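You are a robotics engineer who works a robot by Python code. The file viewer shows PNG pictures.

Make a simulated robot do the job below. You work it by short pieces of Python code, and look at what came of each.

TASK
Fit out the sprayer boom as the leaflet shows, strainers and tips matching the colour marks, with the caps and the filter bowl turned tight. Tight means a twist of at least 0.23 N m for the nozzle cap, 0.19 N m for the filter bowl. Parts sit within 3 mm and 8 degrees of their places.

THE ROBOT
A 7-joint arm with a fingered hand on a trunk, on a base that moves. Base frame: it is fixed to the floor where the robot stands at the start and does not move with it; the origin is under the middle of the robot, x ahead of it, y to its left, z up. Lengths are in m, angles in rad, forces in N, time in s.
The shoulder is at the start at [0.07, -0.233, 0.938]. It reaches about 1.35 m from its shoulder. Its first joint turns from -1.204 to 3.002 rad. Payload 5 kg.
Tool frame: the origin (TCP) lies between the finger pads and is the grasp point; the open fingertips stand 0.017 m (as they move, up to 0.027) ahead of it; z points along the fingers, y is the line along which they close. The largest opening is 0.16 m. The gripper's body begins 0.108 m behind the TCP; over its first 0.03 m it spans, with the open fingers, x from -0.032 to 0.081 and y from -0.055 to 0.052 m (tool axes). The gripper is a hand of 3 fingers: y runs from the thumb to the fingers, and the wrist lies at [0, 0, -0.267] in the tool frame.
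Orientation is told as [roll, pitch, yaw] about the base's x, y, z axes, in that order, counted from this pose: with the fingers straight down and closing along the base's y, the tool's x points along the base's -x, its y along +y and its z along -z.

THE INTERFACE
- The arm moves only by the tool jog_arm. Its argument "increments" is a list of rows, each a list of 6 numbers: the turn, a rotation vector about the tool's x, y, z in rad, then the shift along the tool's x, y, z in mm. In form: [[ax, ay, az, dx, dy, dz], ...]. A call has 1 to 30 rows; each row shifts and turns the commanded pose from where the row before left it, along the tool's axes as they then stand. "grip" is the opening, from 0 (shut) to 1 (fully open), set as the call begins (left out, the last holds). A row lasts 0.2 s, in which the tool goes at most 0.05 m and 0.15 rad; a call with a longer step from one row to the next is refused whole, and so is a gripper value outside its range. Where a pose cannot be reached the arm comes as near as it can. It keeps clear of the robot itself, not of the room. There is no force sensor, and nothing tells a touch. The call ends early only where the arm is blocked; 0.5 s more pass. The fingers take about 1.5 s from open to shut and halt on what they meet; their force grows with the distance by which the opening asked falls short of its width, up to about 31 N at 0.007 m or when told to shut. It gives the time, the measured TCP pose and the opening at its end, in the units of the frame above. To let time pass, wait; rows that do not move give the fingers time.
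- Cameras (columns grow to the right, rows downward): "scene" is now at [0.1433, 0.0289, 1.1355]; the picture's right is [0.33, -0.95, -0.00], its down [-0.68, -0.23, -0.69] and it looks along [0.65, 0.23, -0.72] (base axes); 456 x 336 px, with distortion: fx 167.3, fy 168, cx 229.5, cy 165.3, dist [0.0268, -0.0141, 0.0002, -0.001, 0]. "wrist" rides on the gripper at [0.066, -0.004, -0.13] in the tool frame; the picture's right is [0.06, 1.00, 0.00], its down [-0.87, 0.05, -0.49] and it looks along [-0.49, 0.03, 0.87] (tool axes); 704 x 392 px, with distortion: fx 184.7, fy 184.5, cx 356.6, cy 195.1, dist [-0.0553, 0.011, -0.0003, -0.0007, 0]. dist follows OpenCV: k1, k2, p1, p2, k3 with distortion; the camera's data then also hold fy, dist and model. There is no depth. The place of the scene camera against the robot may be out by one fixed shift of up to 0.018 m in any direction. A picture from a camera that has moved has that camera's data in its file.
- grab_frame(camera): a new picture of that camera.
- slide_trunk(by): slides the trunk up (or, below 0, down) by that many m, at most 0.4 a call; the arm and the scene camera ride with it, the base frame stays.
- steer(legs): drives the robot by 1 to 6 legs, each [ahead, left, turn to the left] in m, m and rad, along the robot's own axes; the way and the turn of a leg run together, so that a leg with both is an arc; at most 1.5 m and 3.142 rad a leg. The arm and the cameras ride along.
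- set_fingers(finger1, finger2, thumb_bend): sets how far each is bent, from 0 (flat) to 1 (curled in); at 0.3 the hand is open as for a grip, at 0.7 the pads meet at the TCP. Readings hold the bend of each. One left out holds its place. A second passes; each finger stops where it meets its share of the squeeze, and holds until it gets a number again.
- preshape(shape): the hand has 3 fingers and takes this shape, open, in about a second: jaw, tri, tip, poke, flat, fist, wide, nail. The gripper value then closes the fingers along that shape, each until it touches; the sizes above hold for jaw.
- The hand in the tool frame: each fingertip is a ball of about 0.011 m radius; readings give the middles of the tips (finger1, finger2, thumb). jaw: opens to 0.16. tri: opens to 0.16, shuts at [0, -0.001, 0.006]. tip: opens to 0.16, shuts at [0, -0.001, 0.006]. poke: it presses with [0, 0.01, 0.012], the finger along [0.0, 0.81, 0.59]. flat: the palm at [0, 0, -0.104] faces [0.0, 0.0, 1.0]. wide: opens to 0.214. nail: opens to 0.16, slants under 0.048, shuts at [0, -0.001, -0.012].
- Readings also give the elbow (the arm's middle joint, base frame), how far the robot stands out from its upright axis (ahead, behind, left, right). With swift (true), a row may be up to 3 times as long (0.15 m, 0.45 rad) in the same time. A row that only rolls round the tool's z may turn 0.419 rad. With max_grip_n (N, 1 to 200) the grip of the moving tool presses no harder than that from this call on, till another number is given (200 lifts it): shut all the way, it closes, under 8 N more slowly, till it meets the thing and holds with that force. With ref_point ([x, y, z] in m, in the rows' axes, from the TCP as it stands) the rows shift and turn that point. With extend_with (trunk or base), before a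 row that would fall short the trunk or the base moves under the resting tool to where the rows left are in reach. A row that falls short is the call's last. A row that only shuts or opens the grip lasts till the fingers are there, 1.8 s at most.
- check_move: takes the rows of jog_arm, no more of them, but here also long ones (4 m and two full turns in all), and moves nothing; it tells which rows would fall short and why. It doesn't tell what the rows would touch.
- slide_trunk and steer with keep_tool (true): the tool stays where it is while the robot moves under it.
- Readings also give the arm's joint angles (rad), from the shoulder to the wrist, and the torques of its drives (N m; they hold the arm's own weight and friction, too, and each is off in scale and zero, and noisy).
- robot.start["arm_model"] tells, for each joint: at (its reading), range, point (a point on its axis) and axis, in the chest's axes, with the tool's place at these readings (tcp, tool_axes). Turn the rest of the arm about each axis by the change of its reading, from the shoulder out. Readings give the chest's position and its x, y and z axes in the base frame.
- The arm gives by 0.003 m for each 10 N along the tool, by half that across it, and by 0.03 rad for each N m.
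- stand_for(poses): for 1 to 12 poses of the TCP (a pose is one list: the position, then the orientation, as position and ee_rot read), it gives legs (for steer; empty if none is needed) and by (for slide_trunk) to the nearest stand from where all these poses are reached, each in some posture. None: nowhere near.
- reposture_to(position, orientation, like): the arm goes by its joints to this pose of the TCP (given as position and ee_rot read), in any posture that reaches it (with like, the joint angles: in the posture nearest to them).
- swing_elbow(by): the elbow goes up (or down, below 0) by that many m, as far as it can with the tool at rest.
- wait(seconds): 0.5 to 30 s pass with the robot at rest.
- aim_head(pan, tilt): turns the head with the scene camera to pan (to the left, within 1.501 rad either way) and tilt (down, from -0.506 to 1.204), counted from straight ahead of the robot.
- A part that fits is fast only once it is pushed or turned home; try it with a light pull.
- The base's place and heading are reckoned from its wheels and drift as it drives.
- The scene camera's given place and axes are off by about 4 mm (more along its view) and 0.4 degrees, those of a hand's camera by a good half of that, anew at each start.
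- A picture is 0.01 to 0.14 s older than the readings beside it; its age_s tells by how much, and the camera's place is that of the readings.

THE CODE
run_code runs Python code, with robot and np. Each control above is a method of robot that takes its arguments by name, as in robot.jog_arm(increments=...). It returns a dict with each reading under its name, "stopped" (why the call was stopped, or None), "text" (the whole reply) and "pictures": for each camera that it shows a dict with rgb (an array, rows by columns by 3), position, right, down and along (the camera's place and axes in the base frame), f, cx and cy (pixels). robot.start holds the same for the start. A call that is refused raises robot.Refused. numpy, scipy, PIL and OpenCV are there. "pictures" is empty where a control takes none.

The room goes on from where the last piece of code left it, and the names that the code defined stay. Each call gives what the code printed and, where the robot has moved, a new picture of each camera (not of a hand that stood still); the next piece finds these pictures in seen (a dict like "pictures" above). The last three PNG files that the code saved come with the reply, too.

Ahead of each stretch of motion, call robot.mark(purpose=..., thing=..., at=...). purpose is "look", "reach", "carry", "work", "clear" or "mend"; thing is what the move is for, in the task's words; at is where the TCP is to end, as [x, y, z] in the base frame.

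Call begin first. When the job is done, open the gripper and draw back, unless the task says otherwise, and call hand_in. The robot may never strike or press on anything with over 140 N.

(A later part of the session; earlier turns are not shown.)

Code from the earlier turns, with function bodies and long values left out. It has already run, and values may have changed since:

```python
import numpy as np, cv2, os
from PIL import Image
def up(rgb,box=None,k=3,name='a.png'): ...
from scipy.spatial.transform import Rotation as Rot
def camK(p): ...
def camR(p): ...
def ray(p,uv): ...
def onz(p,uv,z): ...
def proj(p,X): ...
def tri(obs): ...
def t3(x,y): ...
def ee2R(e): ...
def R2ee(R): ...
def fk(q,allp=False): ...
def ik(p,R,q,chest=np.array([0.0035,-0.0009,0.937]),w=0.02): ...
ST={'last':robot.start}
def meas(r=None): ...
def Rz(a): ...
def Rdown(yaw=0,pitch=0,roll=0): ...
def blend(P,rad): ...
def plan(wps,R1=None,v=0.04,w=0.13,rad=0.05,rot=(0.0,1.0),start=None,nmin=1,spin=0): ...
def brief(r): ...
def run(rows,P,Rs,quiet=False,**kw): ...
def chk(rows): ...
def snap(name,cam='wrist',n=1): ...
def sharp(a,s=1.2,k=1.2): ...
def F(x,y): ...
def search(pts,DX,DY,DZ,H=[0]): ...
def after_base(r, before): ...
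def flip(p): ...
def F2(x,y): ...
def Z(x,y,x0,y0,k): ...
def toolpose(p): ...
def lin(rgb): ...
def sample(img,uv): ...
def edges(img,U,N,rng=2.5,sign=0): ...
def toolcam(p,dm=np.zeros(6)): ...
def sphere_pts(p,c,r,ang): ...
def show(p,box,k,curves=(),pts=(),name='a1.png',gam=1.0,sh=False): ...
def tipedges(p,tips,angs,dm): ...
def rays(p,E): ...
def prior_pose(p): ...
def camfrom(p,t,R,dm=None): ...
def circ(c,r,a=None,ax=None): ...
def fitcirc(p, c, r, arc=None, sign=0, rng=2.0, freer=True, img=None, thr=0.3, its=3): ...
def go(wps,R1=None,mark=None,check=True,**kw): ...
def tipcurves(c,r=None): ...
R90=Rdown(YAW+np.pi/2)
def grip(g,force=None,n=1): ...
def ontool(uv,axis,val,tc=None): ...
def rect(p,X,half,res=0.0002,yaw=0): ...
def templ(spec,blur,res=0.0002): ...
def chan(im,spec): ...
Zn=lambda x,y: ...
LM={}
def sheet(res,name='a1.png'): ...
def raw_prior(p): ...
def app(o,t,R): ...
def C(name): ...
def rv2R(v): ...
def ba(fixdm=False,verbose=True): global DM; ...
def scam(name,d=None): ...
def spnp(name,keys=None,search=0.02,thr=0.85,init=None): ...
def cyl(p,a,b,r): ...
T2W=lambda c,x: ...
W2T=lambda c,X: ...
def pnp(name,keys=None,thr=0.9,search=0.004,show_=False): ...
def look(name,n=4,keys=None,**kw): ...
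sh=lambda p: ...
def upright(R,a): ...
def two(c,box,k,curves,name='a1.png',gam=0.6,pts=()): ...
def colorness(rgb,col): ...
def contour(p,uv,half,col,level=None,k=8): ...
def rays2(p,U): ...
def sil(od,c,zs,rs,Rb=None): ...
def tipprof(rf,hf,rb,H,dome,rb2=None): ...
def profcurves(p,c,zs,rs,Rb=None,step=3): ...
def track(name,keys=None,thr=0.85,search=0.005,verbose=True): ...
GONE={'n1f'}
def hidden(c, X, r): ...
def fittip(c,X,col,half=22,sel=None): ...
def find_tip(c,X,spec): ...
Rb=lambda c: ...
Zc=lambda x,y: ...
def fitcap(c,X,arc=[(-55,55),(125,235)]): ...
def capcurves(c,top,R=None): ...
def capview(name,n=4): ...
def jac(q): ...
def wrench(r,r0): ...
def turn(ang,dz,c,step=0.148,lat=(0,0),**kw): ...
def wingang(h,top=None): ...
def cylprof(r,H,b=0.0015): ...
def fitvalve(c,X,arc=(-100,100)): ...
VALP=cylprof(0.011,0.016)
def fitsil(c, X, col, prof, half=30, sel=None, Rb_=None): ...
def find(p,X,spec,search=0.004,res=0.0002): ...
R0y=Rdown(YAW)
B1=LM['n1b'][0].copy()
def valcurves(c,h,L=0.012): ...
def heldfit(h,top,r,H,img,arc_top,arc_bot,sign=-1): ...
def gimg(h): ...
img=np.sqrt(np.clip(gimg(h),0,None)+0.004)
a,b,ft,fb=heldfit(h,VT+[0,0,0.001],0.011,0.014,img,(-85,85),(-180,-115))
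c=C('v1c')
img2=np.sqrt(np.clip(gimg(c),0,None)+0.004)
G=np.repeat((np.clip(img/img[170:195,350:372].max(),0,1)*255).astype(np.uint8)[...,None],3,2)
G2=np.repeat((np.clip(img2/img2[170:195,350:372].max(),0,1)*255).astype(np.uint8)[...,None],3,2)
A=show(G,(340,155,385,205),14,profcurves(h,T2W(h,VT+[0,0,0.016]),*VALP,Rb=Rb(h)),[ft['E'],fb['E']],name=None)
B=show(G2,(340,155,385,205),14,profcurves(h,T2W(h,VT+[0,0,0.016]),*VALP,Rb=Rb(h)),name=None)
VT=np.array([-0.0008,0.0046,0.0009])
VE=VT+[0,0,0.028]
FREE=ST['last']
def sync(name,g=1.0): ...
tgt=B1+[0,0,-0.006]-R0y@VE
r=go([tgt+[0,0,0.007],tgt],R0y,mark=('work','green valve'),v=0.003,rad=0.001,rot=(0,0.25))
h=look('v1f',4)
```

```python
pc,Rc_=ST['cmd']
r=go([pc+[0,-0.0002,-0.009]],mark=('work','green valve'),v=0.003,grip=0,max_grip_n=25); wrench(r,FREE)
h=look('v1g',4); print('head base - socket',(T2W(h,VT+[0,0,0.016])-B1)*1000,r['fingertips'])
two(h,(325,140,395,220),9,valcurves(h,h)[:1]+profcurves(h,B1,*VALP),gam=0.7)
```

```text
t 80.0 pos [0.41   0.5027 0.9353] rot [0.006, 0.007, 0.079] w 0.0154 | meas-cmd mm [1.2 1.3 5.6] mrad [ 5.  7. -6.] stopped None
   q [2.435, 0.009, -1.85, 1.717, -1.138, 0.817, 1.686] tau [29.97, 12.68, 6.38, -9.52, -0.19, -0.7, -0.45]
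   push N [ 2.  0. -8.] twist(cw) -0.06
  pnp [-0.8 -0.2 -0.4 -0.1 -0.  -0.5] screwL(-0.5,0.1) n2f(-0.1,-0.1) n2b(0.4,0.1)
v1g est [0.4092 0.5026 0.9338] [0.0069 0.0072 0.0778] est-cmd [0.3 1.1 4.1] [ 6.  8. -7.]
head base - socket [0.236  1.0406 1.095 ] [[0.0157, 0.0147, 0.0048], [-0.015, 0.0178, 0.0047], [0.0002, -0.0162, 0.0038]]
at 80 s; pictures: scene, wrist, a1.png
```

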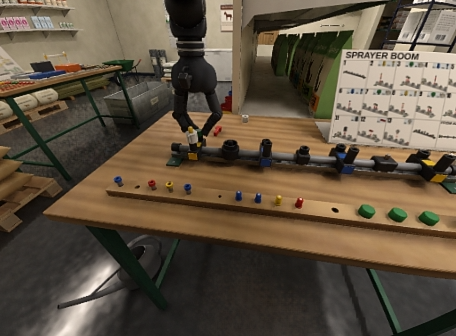

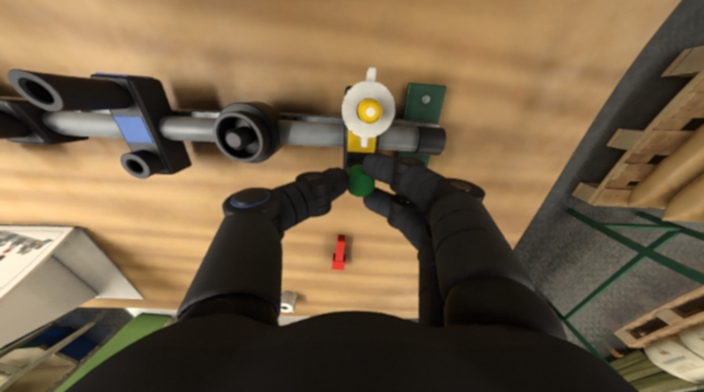

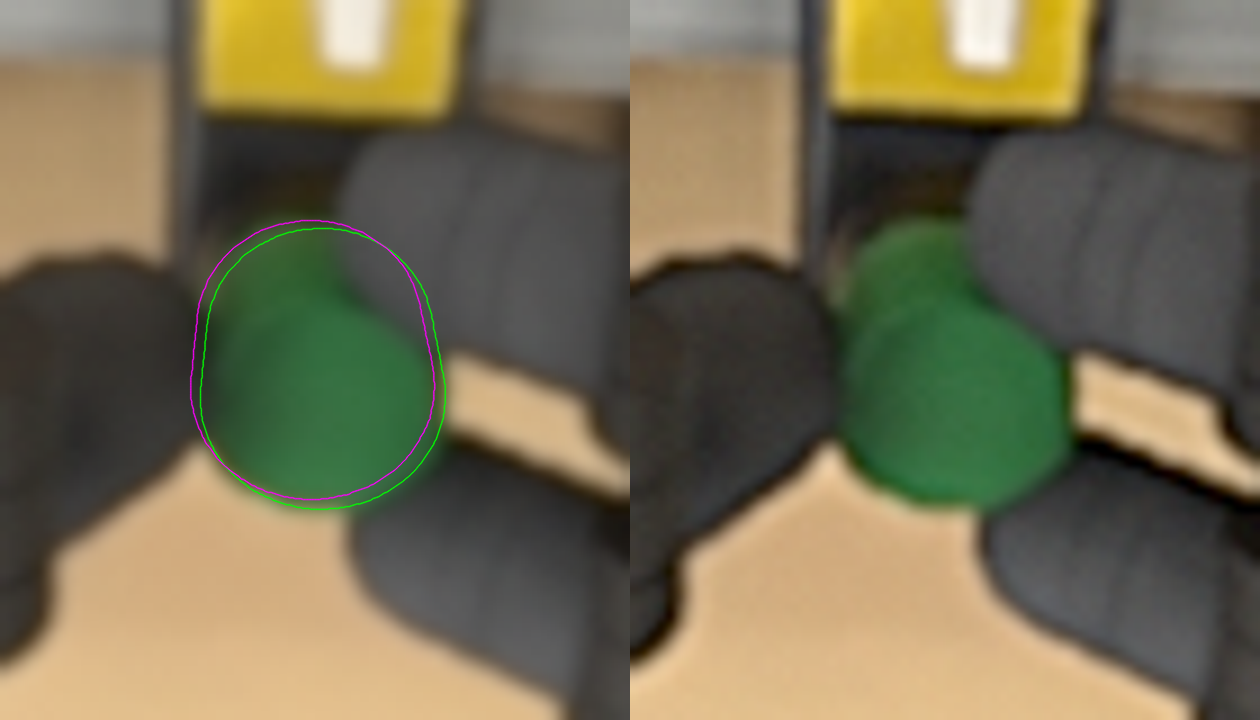

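```python
pc,Rc_=ST['cmd']
r=go([pc+[-0.0003,-0.0006,-0.004]],mark=('work','green valve'),v=0.002); wrench(r,FREE)
h=look('v1h',4); print('head base - socket',(T2W(h,VT+[0,0,0.016])-B1)*1000,r['fingertips'])
two(h,(325,140,395,220),9,valcurves(h,h)[:1]+profcurves(h,B1,*VALP),gam=0.7)
```

```text
t 81.1 pos [0.4084 0.5021 0.9316] rot [0.006, 0.0, 0.08] w 0.0156 | meas-cmd mm [-0.1  1.3  5.9] mrad [ 6.  0. -5.] stopped None
   q [2.433, 0.01, -1.848, 1.724, -1.136, 0.808, 1.691] tau [25.36, 10.61, 3.52, -4.85, -0.86, -0.07, -0.4]
   push N [ -0.2  -2.9 -16.9] twist(cw) -0.01
  pnp [-0.1  0.1 -0.2 -0.  -0.1 -0.7] screwL(-0.3,0.4) n2f(-0.1,-0.1) n2b(0.4,0.1)
v1h est [0.4085 0.502  0.9318] [0.0064 0.0008 0.0786] est-cmd [-0.1  1.1  6. ] [ 6.  1. -6.]
head base - socket [-0.3573  0.4472 -0.9326] [[0.0157, 0.0147, 0.0048], [-0.015, 0.0178, 0.0047], [0.0002, -0.0162, 0.0038]]
at 81 s; pictures: scene, wrist, a1.png
```

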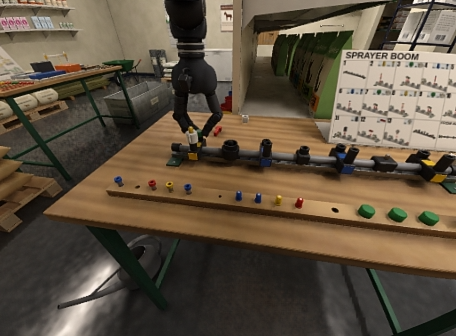

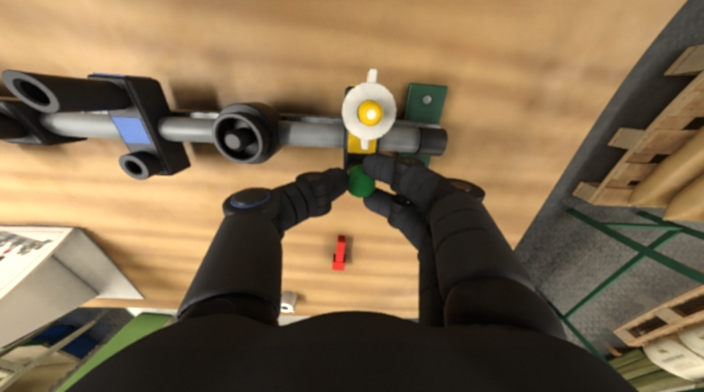

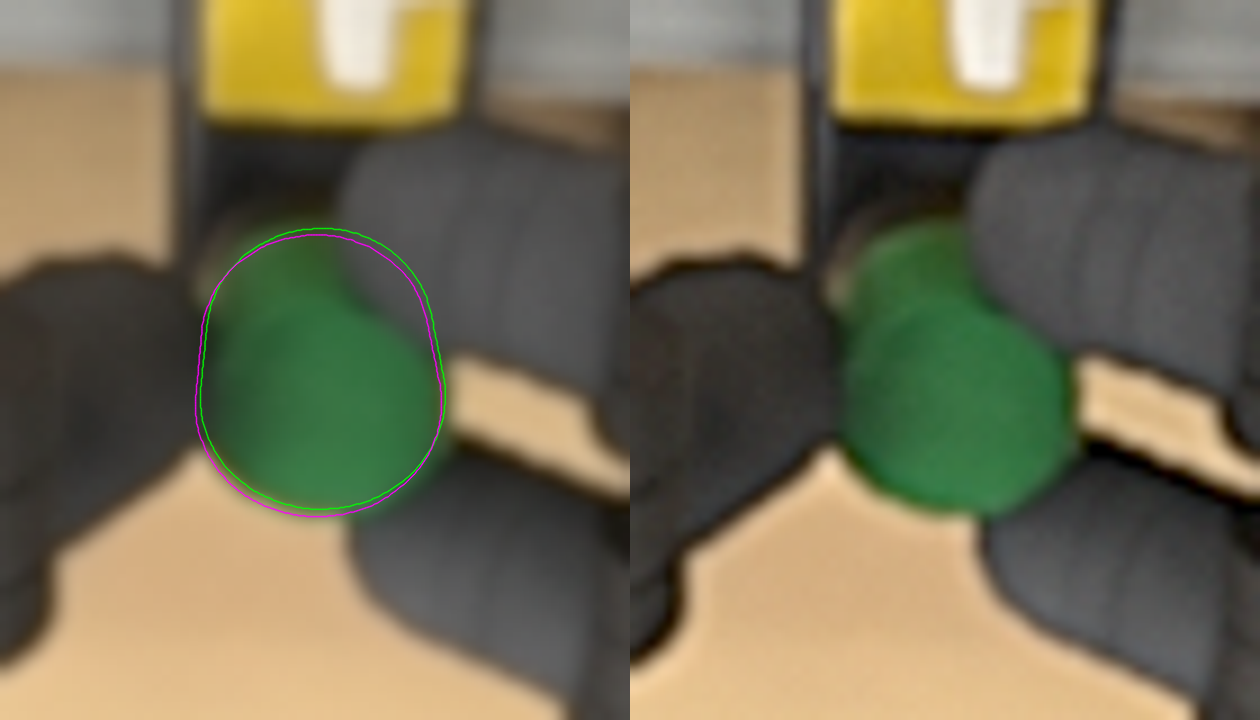

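```python
pc,Rc_=ST['cmd']
r=go([pc+[0,0,0.0075]],mark=('work','green valve'),v=0.003); wrench(r,FREE)
h=look('v1i',4); print('head base - socket',(T2W(h,VT+[0,0,0.016])-B1)*1000,r['fingertips'])
two(h,(325,140,395,220),9,valcurves(h,h)[:1]+profcurves(h,B1,*VALP),gam=0.7)
```

```text
t 82.0 pos [0.4089 0.5018 0.9325] rot [0.004, 0.003, 0.078] w 0.0156 | meas-cmd mm [ 0.4  1.  -0.7] mrad [ 4.  3. -7.] stopped None
   q [2.435, 0.009, -1.847, 1.723, -1.141, 0.812, 1.689] tau [34.32, 15.04, 9.25, -11.21, -0.51, 0.06, -0.51]
   push N [-0.5 -1.7  0.8] twist(cw) -0.12
  pnp [ 0.2 -0.1  0.  -0.2 -0.  -0.2] screwL(-0.3,0.3) n2f(-0.1,-0.1) n2b(0.4,0.1)
v1i est [0.4084 0.502  0.9325] [0.0047 0.0022 0.0782] est-cmd [-0.1  1.1 -0.7] [ 4.  3. -7.]
head base - socket [-0.4236  0.4022 -0.1739] [[0.0157, 0.0147, 0.0048], [-0.015, 0.0178, 0.0047], [0.0003, -0.0156, 0.0025]]
at 82 s; pictures: scene, wrist, a1.png
```

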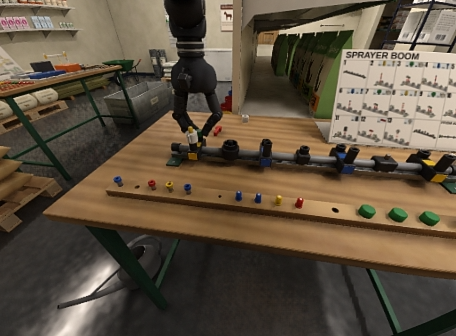

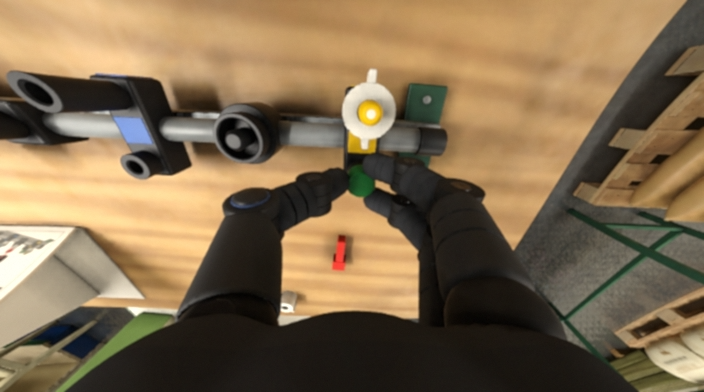

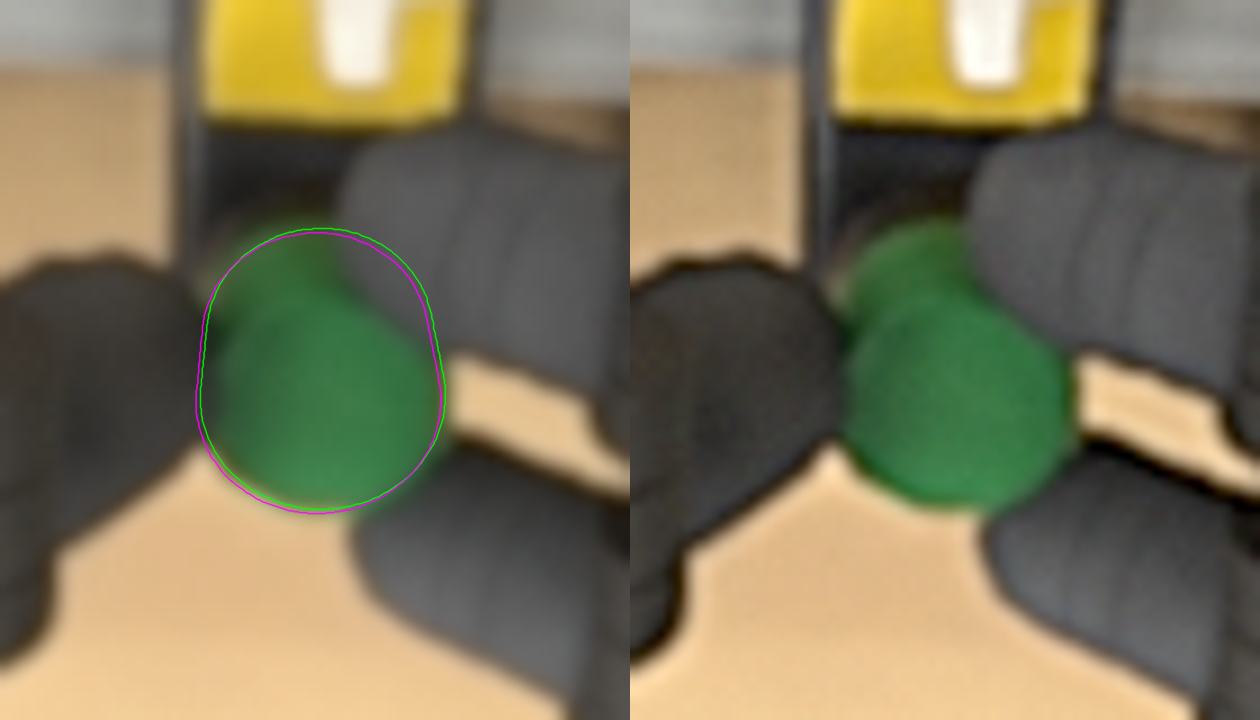

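```python
pc,Rc_=ST['cmd']
r=go([pc+[0,0,0.002]],mark=('work','green valve'),v=0.003); wrench(r,FREE)
h=look('v1j',4); print('head base - socket',(T2W(h,VT+[0,0,0.016])-B1)*1000,r['fingertips'])
two(h,(325,140,395,220),9,valcurves(h,h)[:1]+profcurves(h,B1,*VALP),gam=0.7)
```

```text
t 82.4 pos [0.4091 0.5019 0.933 ] rot [0.002, 0.003, 0.078] w 0.0153 | meas-cmd mm [ 0.6  1.1 -2.2] mrad [ 2.  3. -7.] stopped None
   q [2.436, 0.007, -1.848, 1.719, -1.143, 0.815, 1.686] tau [37.17, 17.54, 10.14, -13.57, -0.45, -0.48, -0.43]
   push N [ 1.2 -1.1  5.3] twist(cw) -0.04
  pnp [-0.2 -0.4 -0.1 -0.3 -0.  -0.1] screwL(-0.5,0.1) n2f(-0.1,-0.1) n2b(0.4,0.1)
v1j est [0.4087 0.5023 0.9331] [0.0029 0.0041 0.0782] est-cmd [ 0.2  1.5 -2.1] [ 3.  4. -7.]
head base - socket [-0.1519  0.7188  0.4123] [[0.0157, 0.0147, 0.0048], [-0.0154, 0.0179, 0.0062], [0.0005, -0.0156, 0.0035]]
at 82 s; pictures: scene, wrist, a1.png
```

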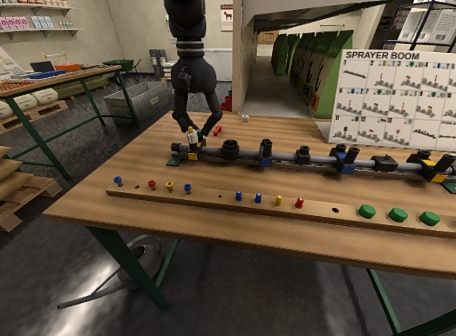

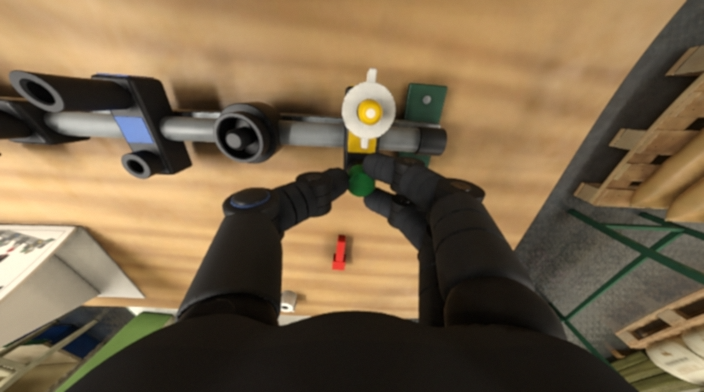

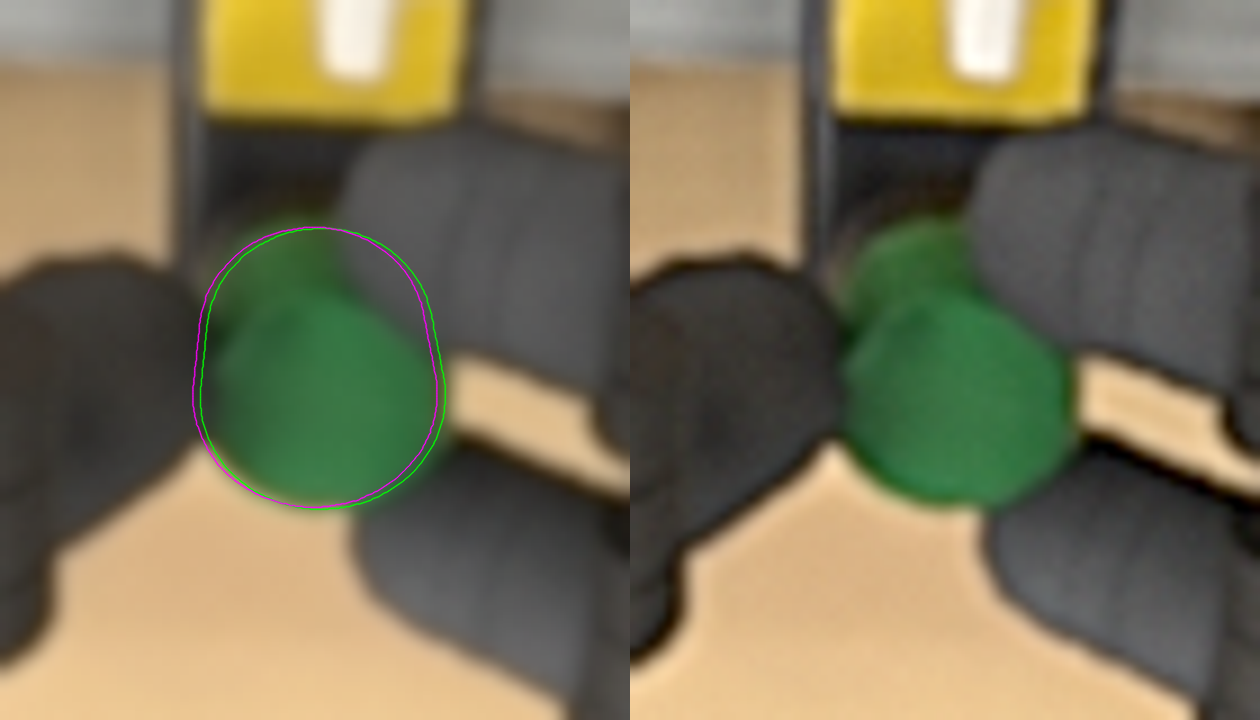

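```python
robot.mark(purpose='clear',thing='green valve',at=list(map(float,ST['cmd'][0])))
r=grip(0.17)
h=look('v1k',4); 
Xs,U,e=fitsil(h,B1+[0,0,0.016],'gr',VALP); print('valve - socket',(Xs-B1)*1000,e)
two(h,(325,140,395,220),9,profcurves(h,B1,*VALP),gam=0.7,pts=[U])
GONE.add('n1b'); GONE.add('lab1')
LM['val1']=[B1+[0,0,0.008],('valve',0,0.013)]
STRT=np.array([-0.0003,0.0054,0.0018])
h=sync('v1k',0.7)
tgt=LM['sB0'][0]-R90@STRT+[0,0,0.022]
r=go([h['t']+[0,0,0.085],tgt+[0.03,-0.02,0.09],tgt],R90,mark=('reach','blue strainer'),grip=0.15,v=0.035,rad=0.04,rot=(0.22,0.92))
h=look('s2a',4)
def fitstr(h,X,col='b'):
    a=h['rgb'].astype(float); img=a[...,2]-a[...,0] if col=='b' else a[...,1]-a[...,2]
    return fitcirc(h,X,0.0075,arc=(-110,110),sign=-1,img=img,rng=2.5)
f=fitstr(h,LM['sB0'][0]); print(f['c'],f['r'],f['rms'],LM['sB0'][0],W2T(h,f['c']))
two(h,(330,145,390,205),10,[proj(h,circ(f['c'],0.0075))],pts=[f['E']],name='a2.png',gam=0.8)
```

```text
t 83.7 pos [0.4088 0.5012 0.9351] rot [0.001, 0.004, 0.078] w 0.0272 | meas-cmd mm [ 0.3  0.4 -0.1] mrad [ 1.  4. -7.] stopped None
   q [2.438, 0.005, -1.848, 1.717, -1.145, 0.819, 1.684] tau [34.18, 15.3, 9.93, -11.28, -0.11, -0.18, -0.4]
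   tips [[0.015, 0.0235, 0.0056], [-0.0147, 0.0228, 0.006], [0.0004, -0.0242, 0.0035]] [0.64, 0.64, 0.63]
  pnp [ 0.3  0.2  0.1 -0.1 -0.1 -0.3] screwL(-0.2,0.4) n2f(-0.1,-0.1) n2b(0.4,0.1)
v1k est [0.4087 0.502  0.9349] [0.0016 0.0039 0.0783] est-cmd [ 0.2  1.1 -0.3] [ 1.  4. -7.]
valve - socket [-0.1647  0.1641 16.    ] 0.5520973599630727
t 88.6 pos [0.2152 0.6281 0.9178] rot [0.0, 0.002, 1.653] w 0.0239 | meas-cmd mm [-0.6 -2.2  1.5] mrad [-2. -0. -3.] stopped None
   q [2.641, -0.187, -1.756, 1.829, -0.77, 0.878, 0.639] tau [21.96, 26.38, 6.61, -12.99, -0.16, -0.2, -0.47]
  pnp [0.2 0.4 0.3 0.2 0.3 0.4] screwL(0.3,0.4) sB0(-0.1,0.2) sR(0.0,-0.3)
s2a est [0.2152 0.629  0.9184] [0.0011 0.0017 1.6536] est-cmd [-0.7 -1.2  2.1] [-2.  1. -2.]
[0.2103 0.6304 0.8925] 0.0072095274893832955 0.08975419959415362 [0.2104 0.6301 0.8925] [-0.0018  0.0048  0.0259]
at 89 s; pictures: scene, wrist, a1.png, a2.png
```

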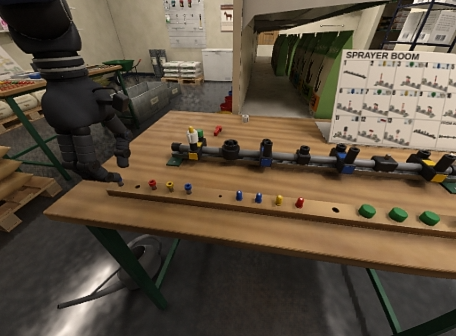

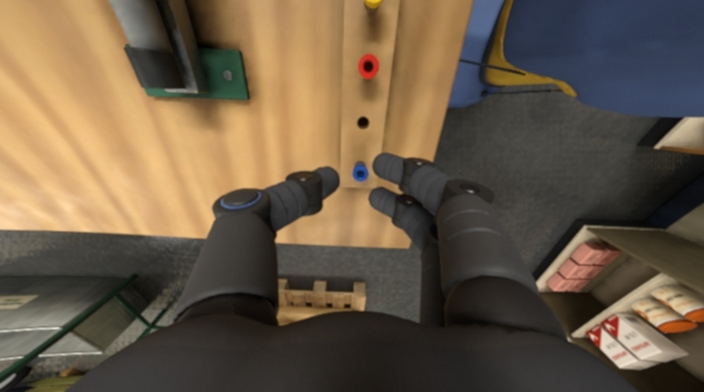

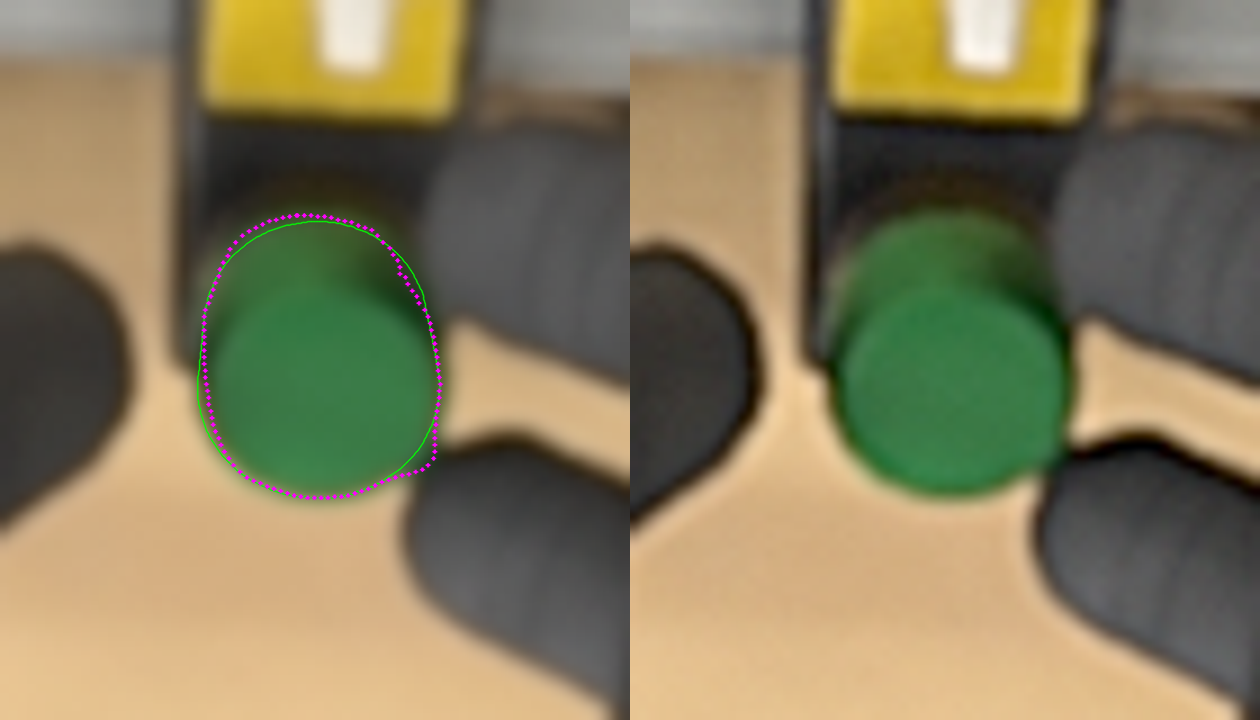

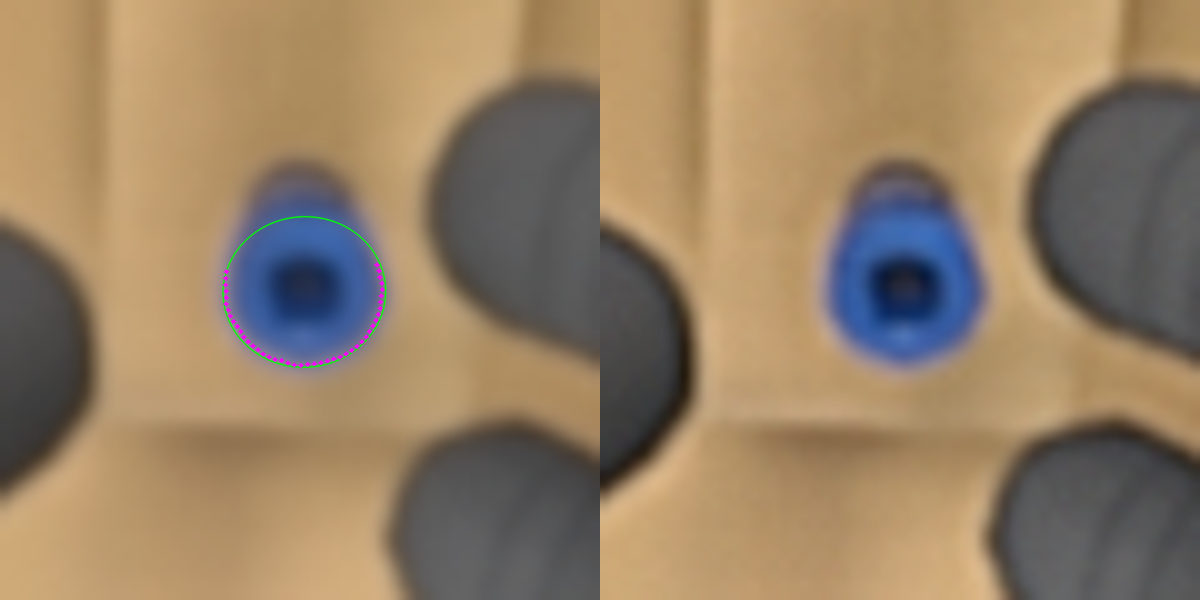

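```python
c=C('g3'); f0=fitstr(c,T2W(c,[0,0.005,0.0018]),'y'); print('before close',W2T(c,f0['c']))
c=C('n1a'); f0=fitcirc(c,T2W(c,[-0.0003,0.0055,0.0018]),0.0075,arc=(-70,100),rng=1.5,freer=False); print('held',W2T(c,f0['c']))
STRT=np.array([-0.0004,0.0059,0.0018])
h=sync('s2a',0.7); Xs=f['c'].copy()
tgt=Xs-R90@STRT
r=go([tgt+[0,0,0.01],tgt],R90,mark=('reach','blue strainer'),grip=0.11,v=0.01,rad=0.008)
h=look('s2b',4); f=fitstr(h,Xs); d=W2T(h,f['c']); print(d)
a=show(h,(335,150,390,215),11,name='a1.png',gam=0.7)
if np.abs(d-STRT)[:2].max()<0.0009 and abs(d[2]-STRT[2])<0.0015:
    GONE.add('sB0'); r=grip(0,6); h=look('s2c',6)
    b=show(h,(335,150,390,215),11,[proj(h,circ(f['c'],0.0075))],name=None,gam=0.7); Image.fromarray(np.hstack([a,b])).save('a1.png')
```

```text
before close [0.     0.005  0.0018]
held [-0.0003  0.0059  0.0018]
t 89.8 pos [0.2152 0.63   0.8939] rot [0.0, 0.002, 1.653] w 0.0185 | meas-cmd mm [-1.  -0.5 -0.4] mrad [-2. -0. -3.] stopped None
   q [2.613, -0.201, -1.761, 1.847, -0.766, 0.836, 0.651] tau [23.33, 26.96, 6.53, -12.56, -0.19, -0.12, -0.49]
  pnp [1.3 0.2 0.2 0.2 0.3 0.6] screwL(0.2,0.3) sB0(-0.1,0.1) sR(-0.0,-0.2)
s2b est [0.2161 0.63   0.8941] [0.0018 0.0022 1.6539] est-cmd [-0.1 -0.5 -0.2] [-2.  2. -2.]
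[-0.0009  0.0059  0.0016]
t 91.3 pos [0.2153 0.63   0.894 ] rot [0.0, 0.002, 1.653] w 0.0011 | meas-cmd mm [-0.9 -0.5 -0.3] mrad [-2. -0. -3.] stopped None
   q [2.613, -0.201, -1.761, 1.847, -0.766, 0.836, 0.651] tau [22.94, 25.73, 6.35, -12.57, -0.24, -0.22, -0.45]
   tips [[0.0156, 0.011, 0.0057], [-0.0145, 0.0136, 0.007], [0.0001, -0.0106, 0.0058]] [0.7, 0.69, 0.7]
  pnp [ 1.4  0.1 -0.   0.  -0.   0.2] sR(-0.1,-0.0)
s2c est [0.2162 0.6299 0.894 ] [0.0016 0.0022 1.6534] est-cmd [ 0.  -0.6 -0.3] [-2.  1. -2.]
at 91 s; pictures: scene, wrist, a1.png
```

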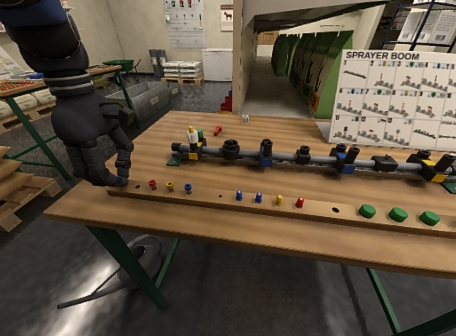

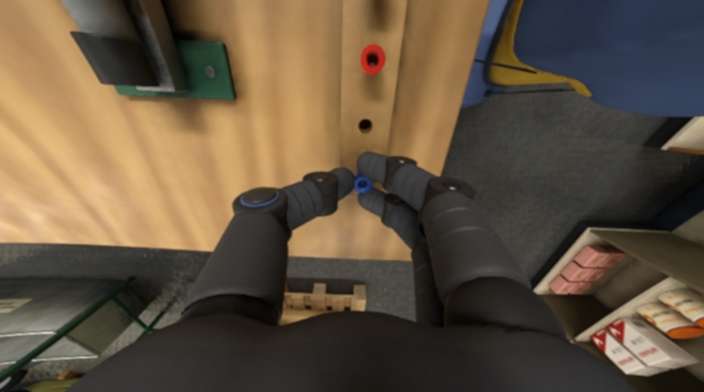

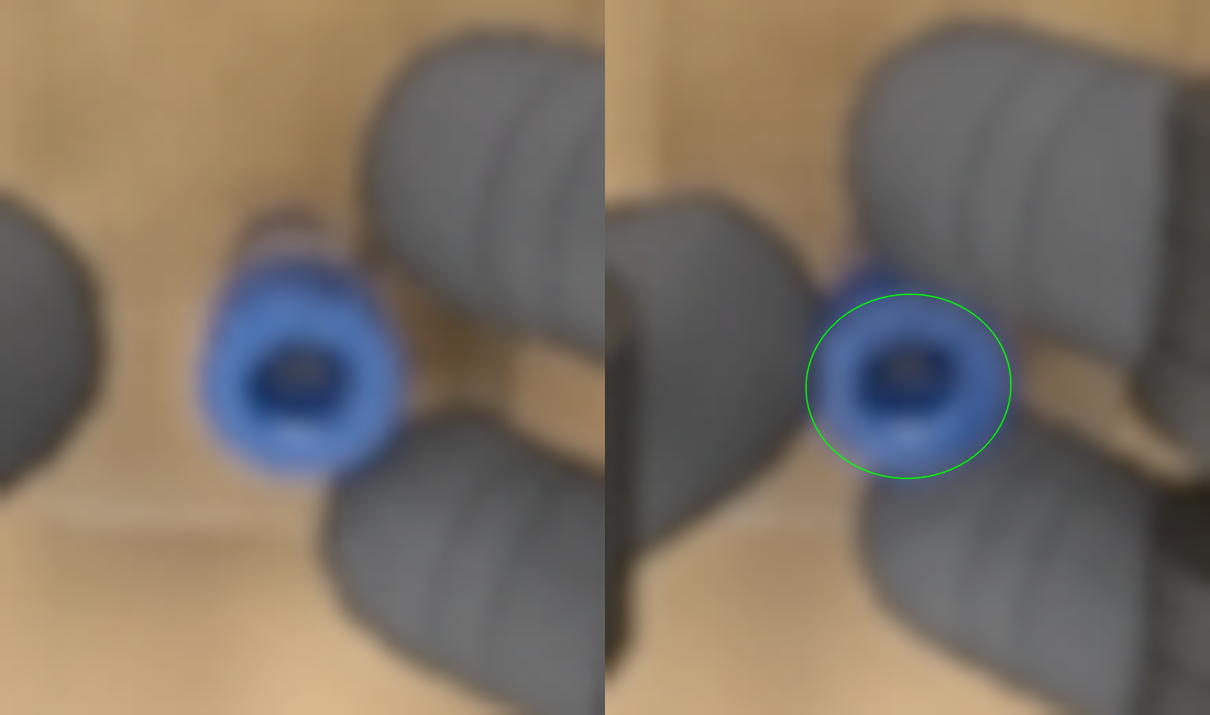

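```python
h=sync('s2c',0.5)
top=np.array([-0.0004,0.0061,0.0016]); END=np.array([-0.0004,0.0052,0.0376])
N2=LM['n2f'][0].copy()
tgt=N2+[0,0,0.007]-R90@END
r=go([h['t']+[0,0,0.10],tgt+[-0.045,0.05,0.025],tgt+[0,0,0.012],tgt],R90,mark=('carry','blue strainer'),v=0.033,rad=0.035)
LM['lab2']=[LM['lab1'][0]+(LM['n2f'][0]-LM['n1f'][0]),('sq',0.012,0.0145,'b')]
LM['lab3']=[LM['lab1'][0]+(LM['n3f'][0]-LM['n1f'][0]),('sq',0.012,0.0145,'b')]
GONE.add('n2f')
h=look('s2d',8); print('end - bore',(T2W(h,END)-N2)*1000)
def strview(h,N,sc=None):
    sh=lambda p:cyl(p,T2W(h,top+(END-top)*0.2),T2W(h,END),0.0047)[1:]
    two(h,(335,145,385,200),14,sh(h)+[proj(h,circ(N,0.0056)),proj(h,circ(N,0.01)),proj(h,circ(T2W(h,top),0.0075))],gam=0.7)
    if sc:
        snap(sc,'scene',n=8); c=scam(sc,spnp(sc,search=0.005)); u=proj(c,T2W(h,END))[0].astype(int)
        two(c,(u[0]-15,u[1]-18,u[0]+15,u[1]+12),24,sh(c)+[proj(c,circ(N,0.01))],name='a2.png',gam=0.7)
strview(h,N2,'s2dS')
```

```text
t 95.5 pos [0.3779 0.3026 0.9829] rot [-0.005, -0.003, 1.659] w 0.001 | meas-cmd mm [ 2.6  0.2 -1.9] mrad [ 3. -5.  3.] stopped None
   q [2.688, 0.298, -2.056, 2.002, -0.995, 0.909, 0.045] tau [27.22, 3.33, 7.82, -13.06, -0.16, -0.22, -0.39]
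  pnp [-0.   0.4  0.4  0.1 -0.2  0.4] n2b(-0.1,0.3) capD(-0.0,0.1) lab2(0.1,-0.2)
s2d est [0.3784 0.3032 0.9835] [-0.0036 -0.0028  1.6591] est-cmd [ 3.1  0.8 -1.2] [ 3. -3.  3.]
end - bore [3.1983 0.8705 5.771 ]
s2dS [14.6  1.  -0.5  0.7 -0.9 -2.6] screwL(0.5,-0.0) sR(0.1,0.0) sY1(-0.1,0.0) sB1(-0.2,-0.0) n2f(0.1,-0.0) n4b(-0.0,0.0) n3f(-0.0,-0.0) n3b(-0.1,-0.1) gp(0.1,0.1)
at 96 s; pictures: scene, wrist, a1.png, a2.png
```

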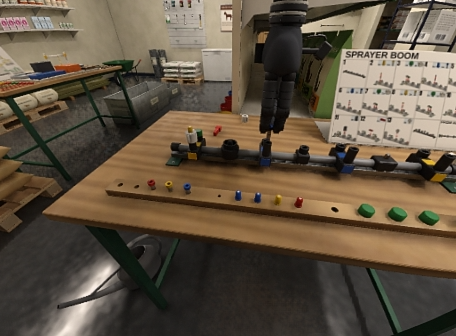

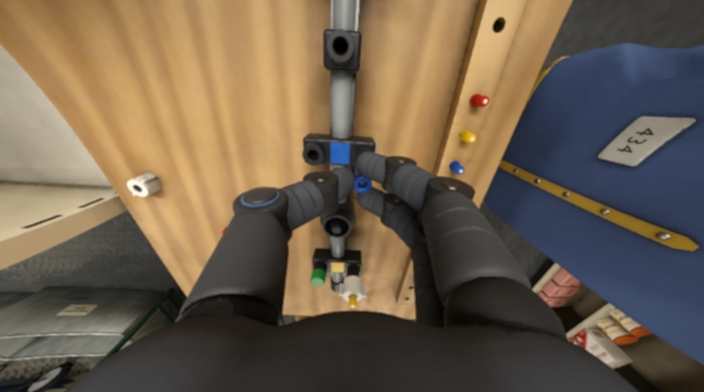

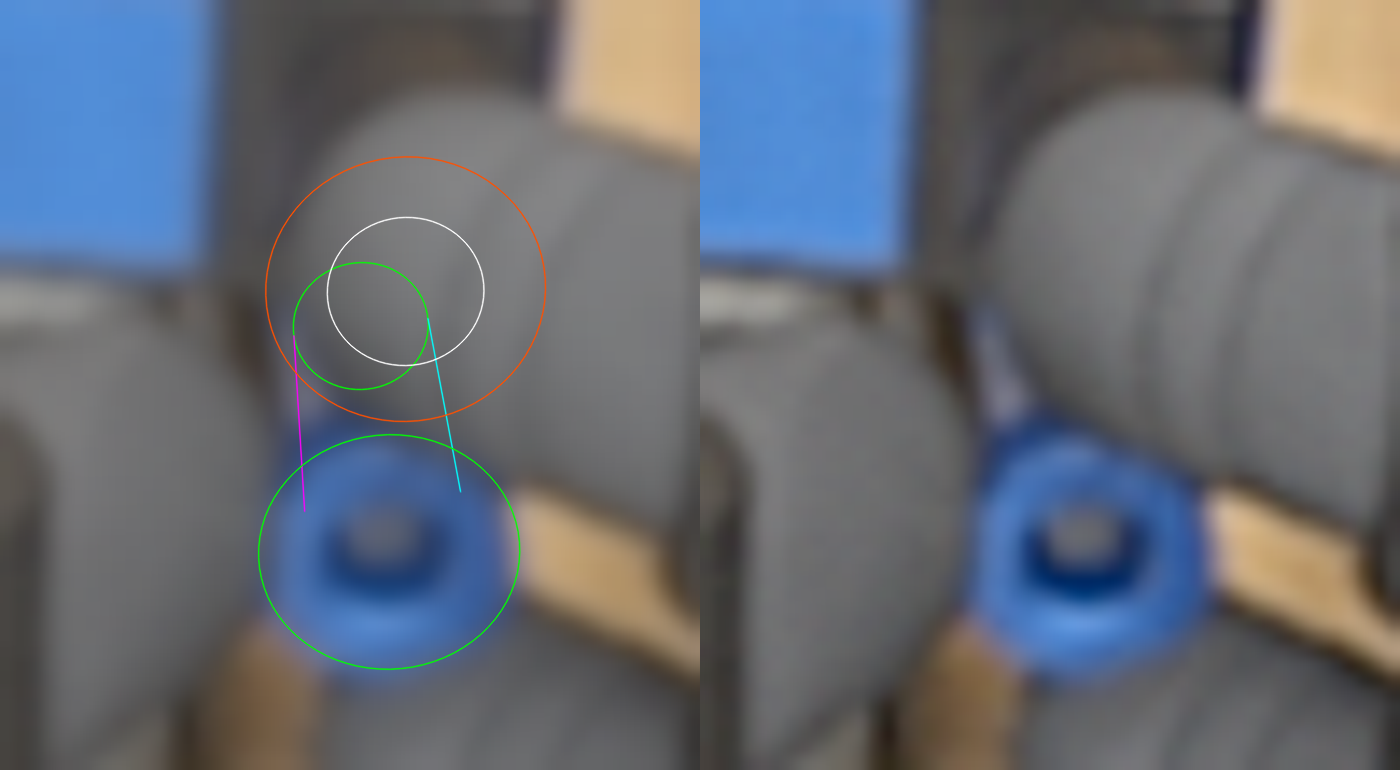

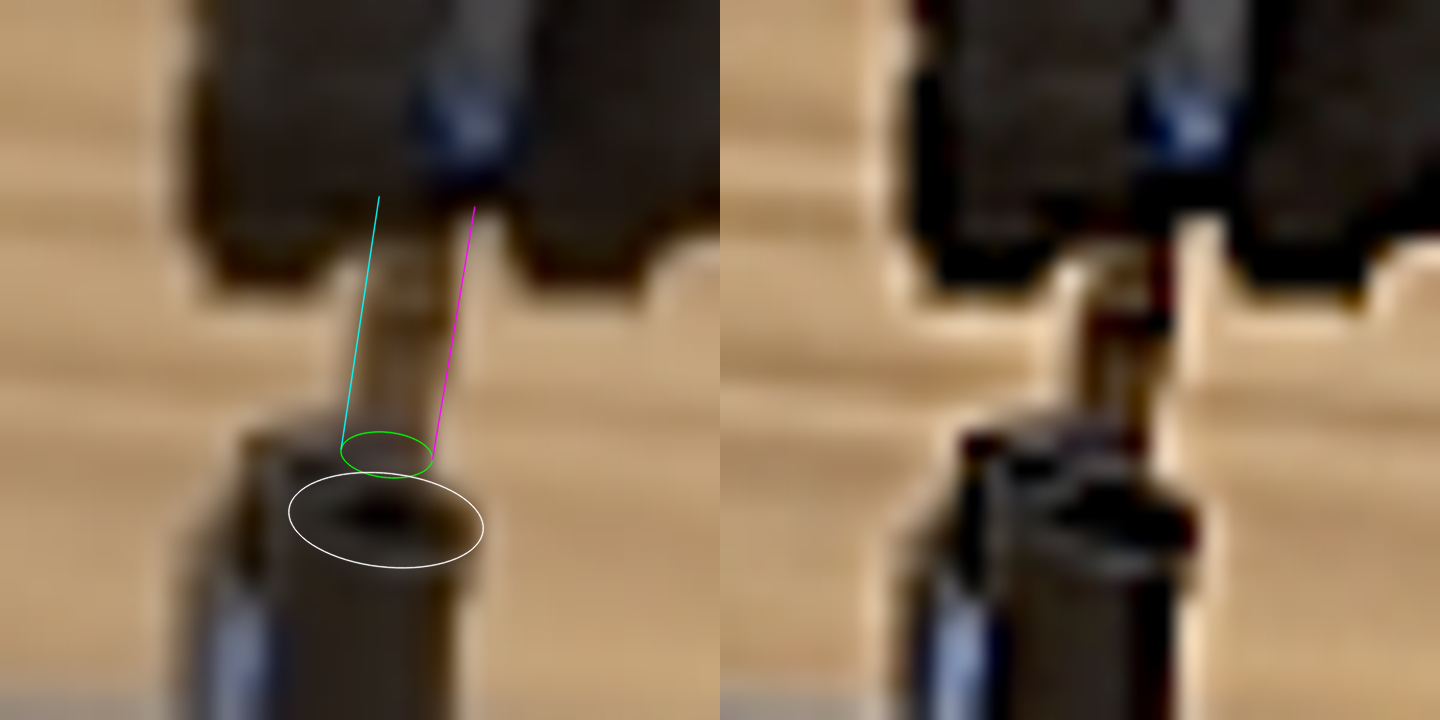

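```python
top=np.array([-0.0005,0.0058,0.0016]); END=np.array([-0.0001,0.0036,0.0376])
h=sync('s2d',0.85)
Rt=upright(R90,END-top)
tgt=N2+[0,0,0.0018]-Rt@END
r=go([tgt],Rt,mark=('carry','blue strainer'),nmin=3)
h=look('s2e',6); print('end - bore',(T2W(h,END)-N2)*1000); strview(h,N2)
```

```text
t 96.5 pos [0.3759 0.3009 0.9788] rot [0.062, -0.008, 1.658] w 0.001 | meas-cmd mm [-0.1 -1.4 -0.5] mrad [-3.  1.  3.] stopped None
   q [2.667, 0.297, -2.063, 1.984, -1.0, 0.958, 0.03] tau [28.95, 3.82, 7.84, -12.48, -0.1, -0.14, -0.41]
  pnp [-0.3 -0.1  0.3  0.  -0.3  0.1] n2b(-0.0,0.2) capD(-0.0,0.0) lab2(0.1,-0.3)
s2e est [0.3752 0.302  0.9793] [ 0.0614 -0.0083  1.6579] est-cmd [-0.9 -0.3  0. ] [-3.  0.  2.]
end - bore [-0.8885 -0.4548  1.8343]
at 97 s; pictures: scene, wrist, a1.png
```

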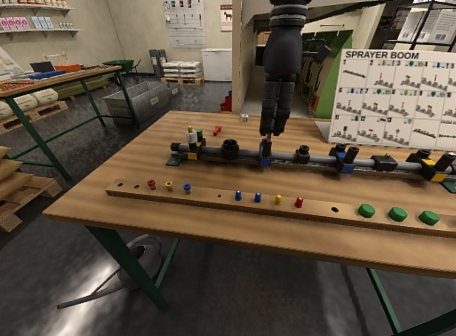

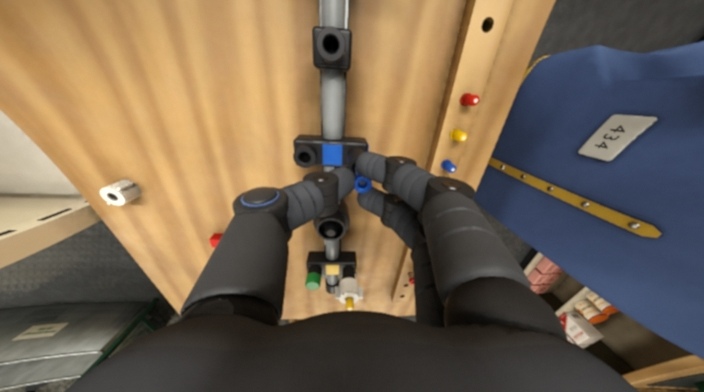

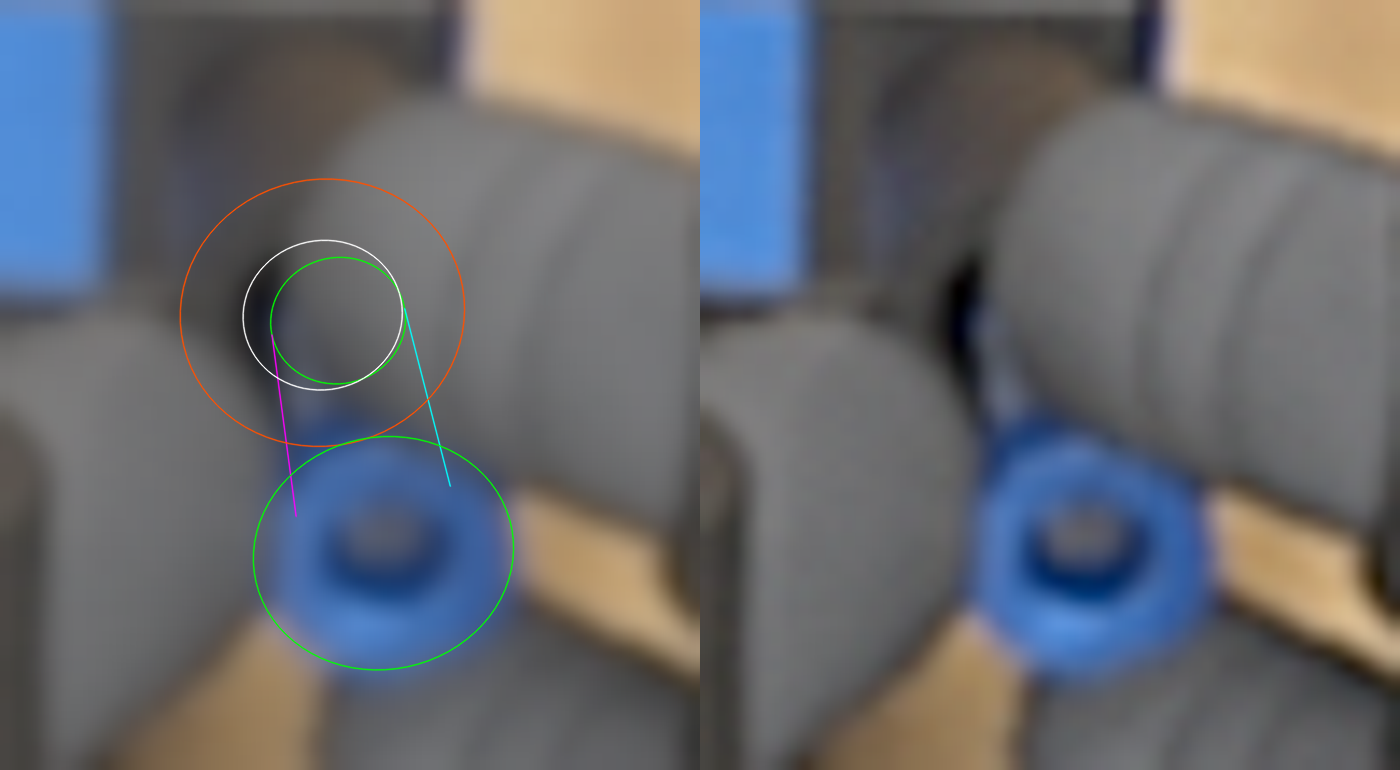

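```python
h=sync('s2e',0.65)
def str_insert(nm,N,col,thing):
    tgt=N+[0,0,-0.007]-Rt@END
    r=go([tgt+[0,0,0.008],tgt],Rt,mark=('work',thing),v=0.003,rad=0.001,rot=(0,0.2))
    h=look(nm+'f',4); print('end - bore',(T2W(h,END)-N)*1000)
    a=h['rgb'].astype(float); img=a[...,2]-a[...,0] if col=='b' else a[...,1]-a[...,2]
    f=fitcirc(h,T2W(h,top),0.0075,arc=(-70,100),rng=2,freer=False,sign=-1,img=img); d=W2T(h,f['c']); print('top',d,top)
    strview(h,N)
    if np.linalg.norm(d-top)>0.0012: print('slid?'); return False
    sync(nm+'f',0.5); tgt=N+[0,0,-0.0215]-Rt@END
    r=go([tgt],Rt,mark=('work',thing),v=0.005)
    robot.mark(purpose='clear',thing=thing,at=list(map(float,tgt)))
    r=grip(0.15); h=look(nm+'g',6)
    a=h['rgb'].astype(float); img=a[...,2]-a[...,0] if col=='b' else a[...,1]-a[...,2]
    f=fitcirc(h,N+[0,0,0.008],0.0075,arc=(-90,90),sign=-1,img=img); print('seated top - tube',(f['c']-N)*1000,f['r'],f['rms'])
    two(h,(335,145,385,200),14,[proj(h,circ(N+[0,0,0.008],0.0075)),proj(h,circ(N,0.01))],gam=0.7,name='a2.png'); return f
f=str_insert('s2',N2,'b','blue strainer')
```

```text
t 98.0 pos [0.3749 0.302  0.9702] rot [0.058, -0.015, 1.654] w 0.001 | meas-cmd mm [-1.1 -0.3 -0.3] mrad [ 4. -3. -1.] stopped None
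   q [2.651, 0.304, -2.056, 1.997, -0.993, 0.941, 0.047] tau [28.64, 3.04, 7.81, -12.64, -0.19, 0.19, -0.45]
  pnp [-0.1  0.3 -0.3 -0.2  0.7  0.2] n2b(-0.1,0.3) capD(0.1,-0.1) lab2(0.1,-0.2)
s2f est [0.3746 0.3027 0.9699] [ 0.06   -0.0149  1.6536] est-cmd [-1.4  0.4 -0.6] [ 4. -1. -2.]
end - bore [-1.3926  0.5666 -7.5705]
top [-0.0005  0.006   0.0016] [-0.0005  0.0058  0.0016]
t 99.0 pos [0.3769 0.3027 0.9576] rot [0.063, -0.017, 1.653] w 0.0012 | meas-cmd mm [0.9 0.4 1.6] mrad [ 6.  2. -2.] stopped None
   q [2.634, 0.307, -2.054, 2.009, -0.988, 0.918, 0.059] tau [26.54, 2.16, 6.93, -10.91, -0.14, -0.28, -0.47]
t 100.5 pos [0.3753 0.3036 0.9565] rot [0.061, -0.015, 1.653] w 0.0256 | meas-cmd mm [-0.7  1.3  0.5] mrad [ 4.  0. -2.] stopped None
   q [2.632, 0.307, -2.054, 2.009, -0.986, 0.916, 0.059] tau [29.83, 3.35, 8.34, -12.65, -0.12, 0.0, -0.44]
   tips [[0.0149, 0.0224, 0.0055], [-0.0157, 0.0227, 0.0052], [0.0001, -0.0241, 0.0054]] [0.64, 0.64, 0.64]
  pnp [ 0.3 -0.6 -0.3 -0.3  0.4 -0.6] n2b(-0.0,0.0) capD(0.0,-0.1)
s2g est [0.3759 0.3026 0.9566] [ 0.0621 -0.0144  1.6531] est-cmd [-0.1  0.3  0.6] [ 3.  1. -2.]
seated top - tube [-0.3404  0.3069  8.    ] 0.007711471578051789 0.07945155912876989
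at 100 s; pictures: scene, wrist, a1.png, a2.png
```

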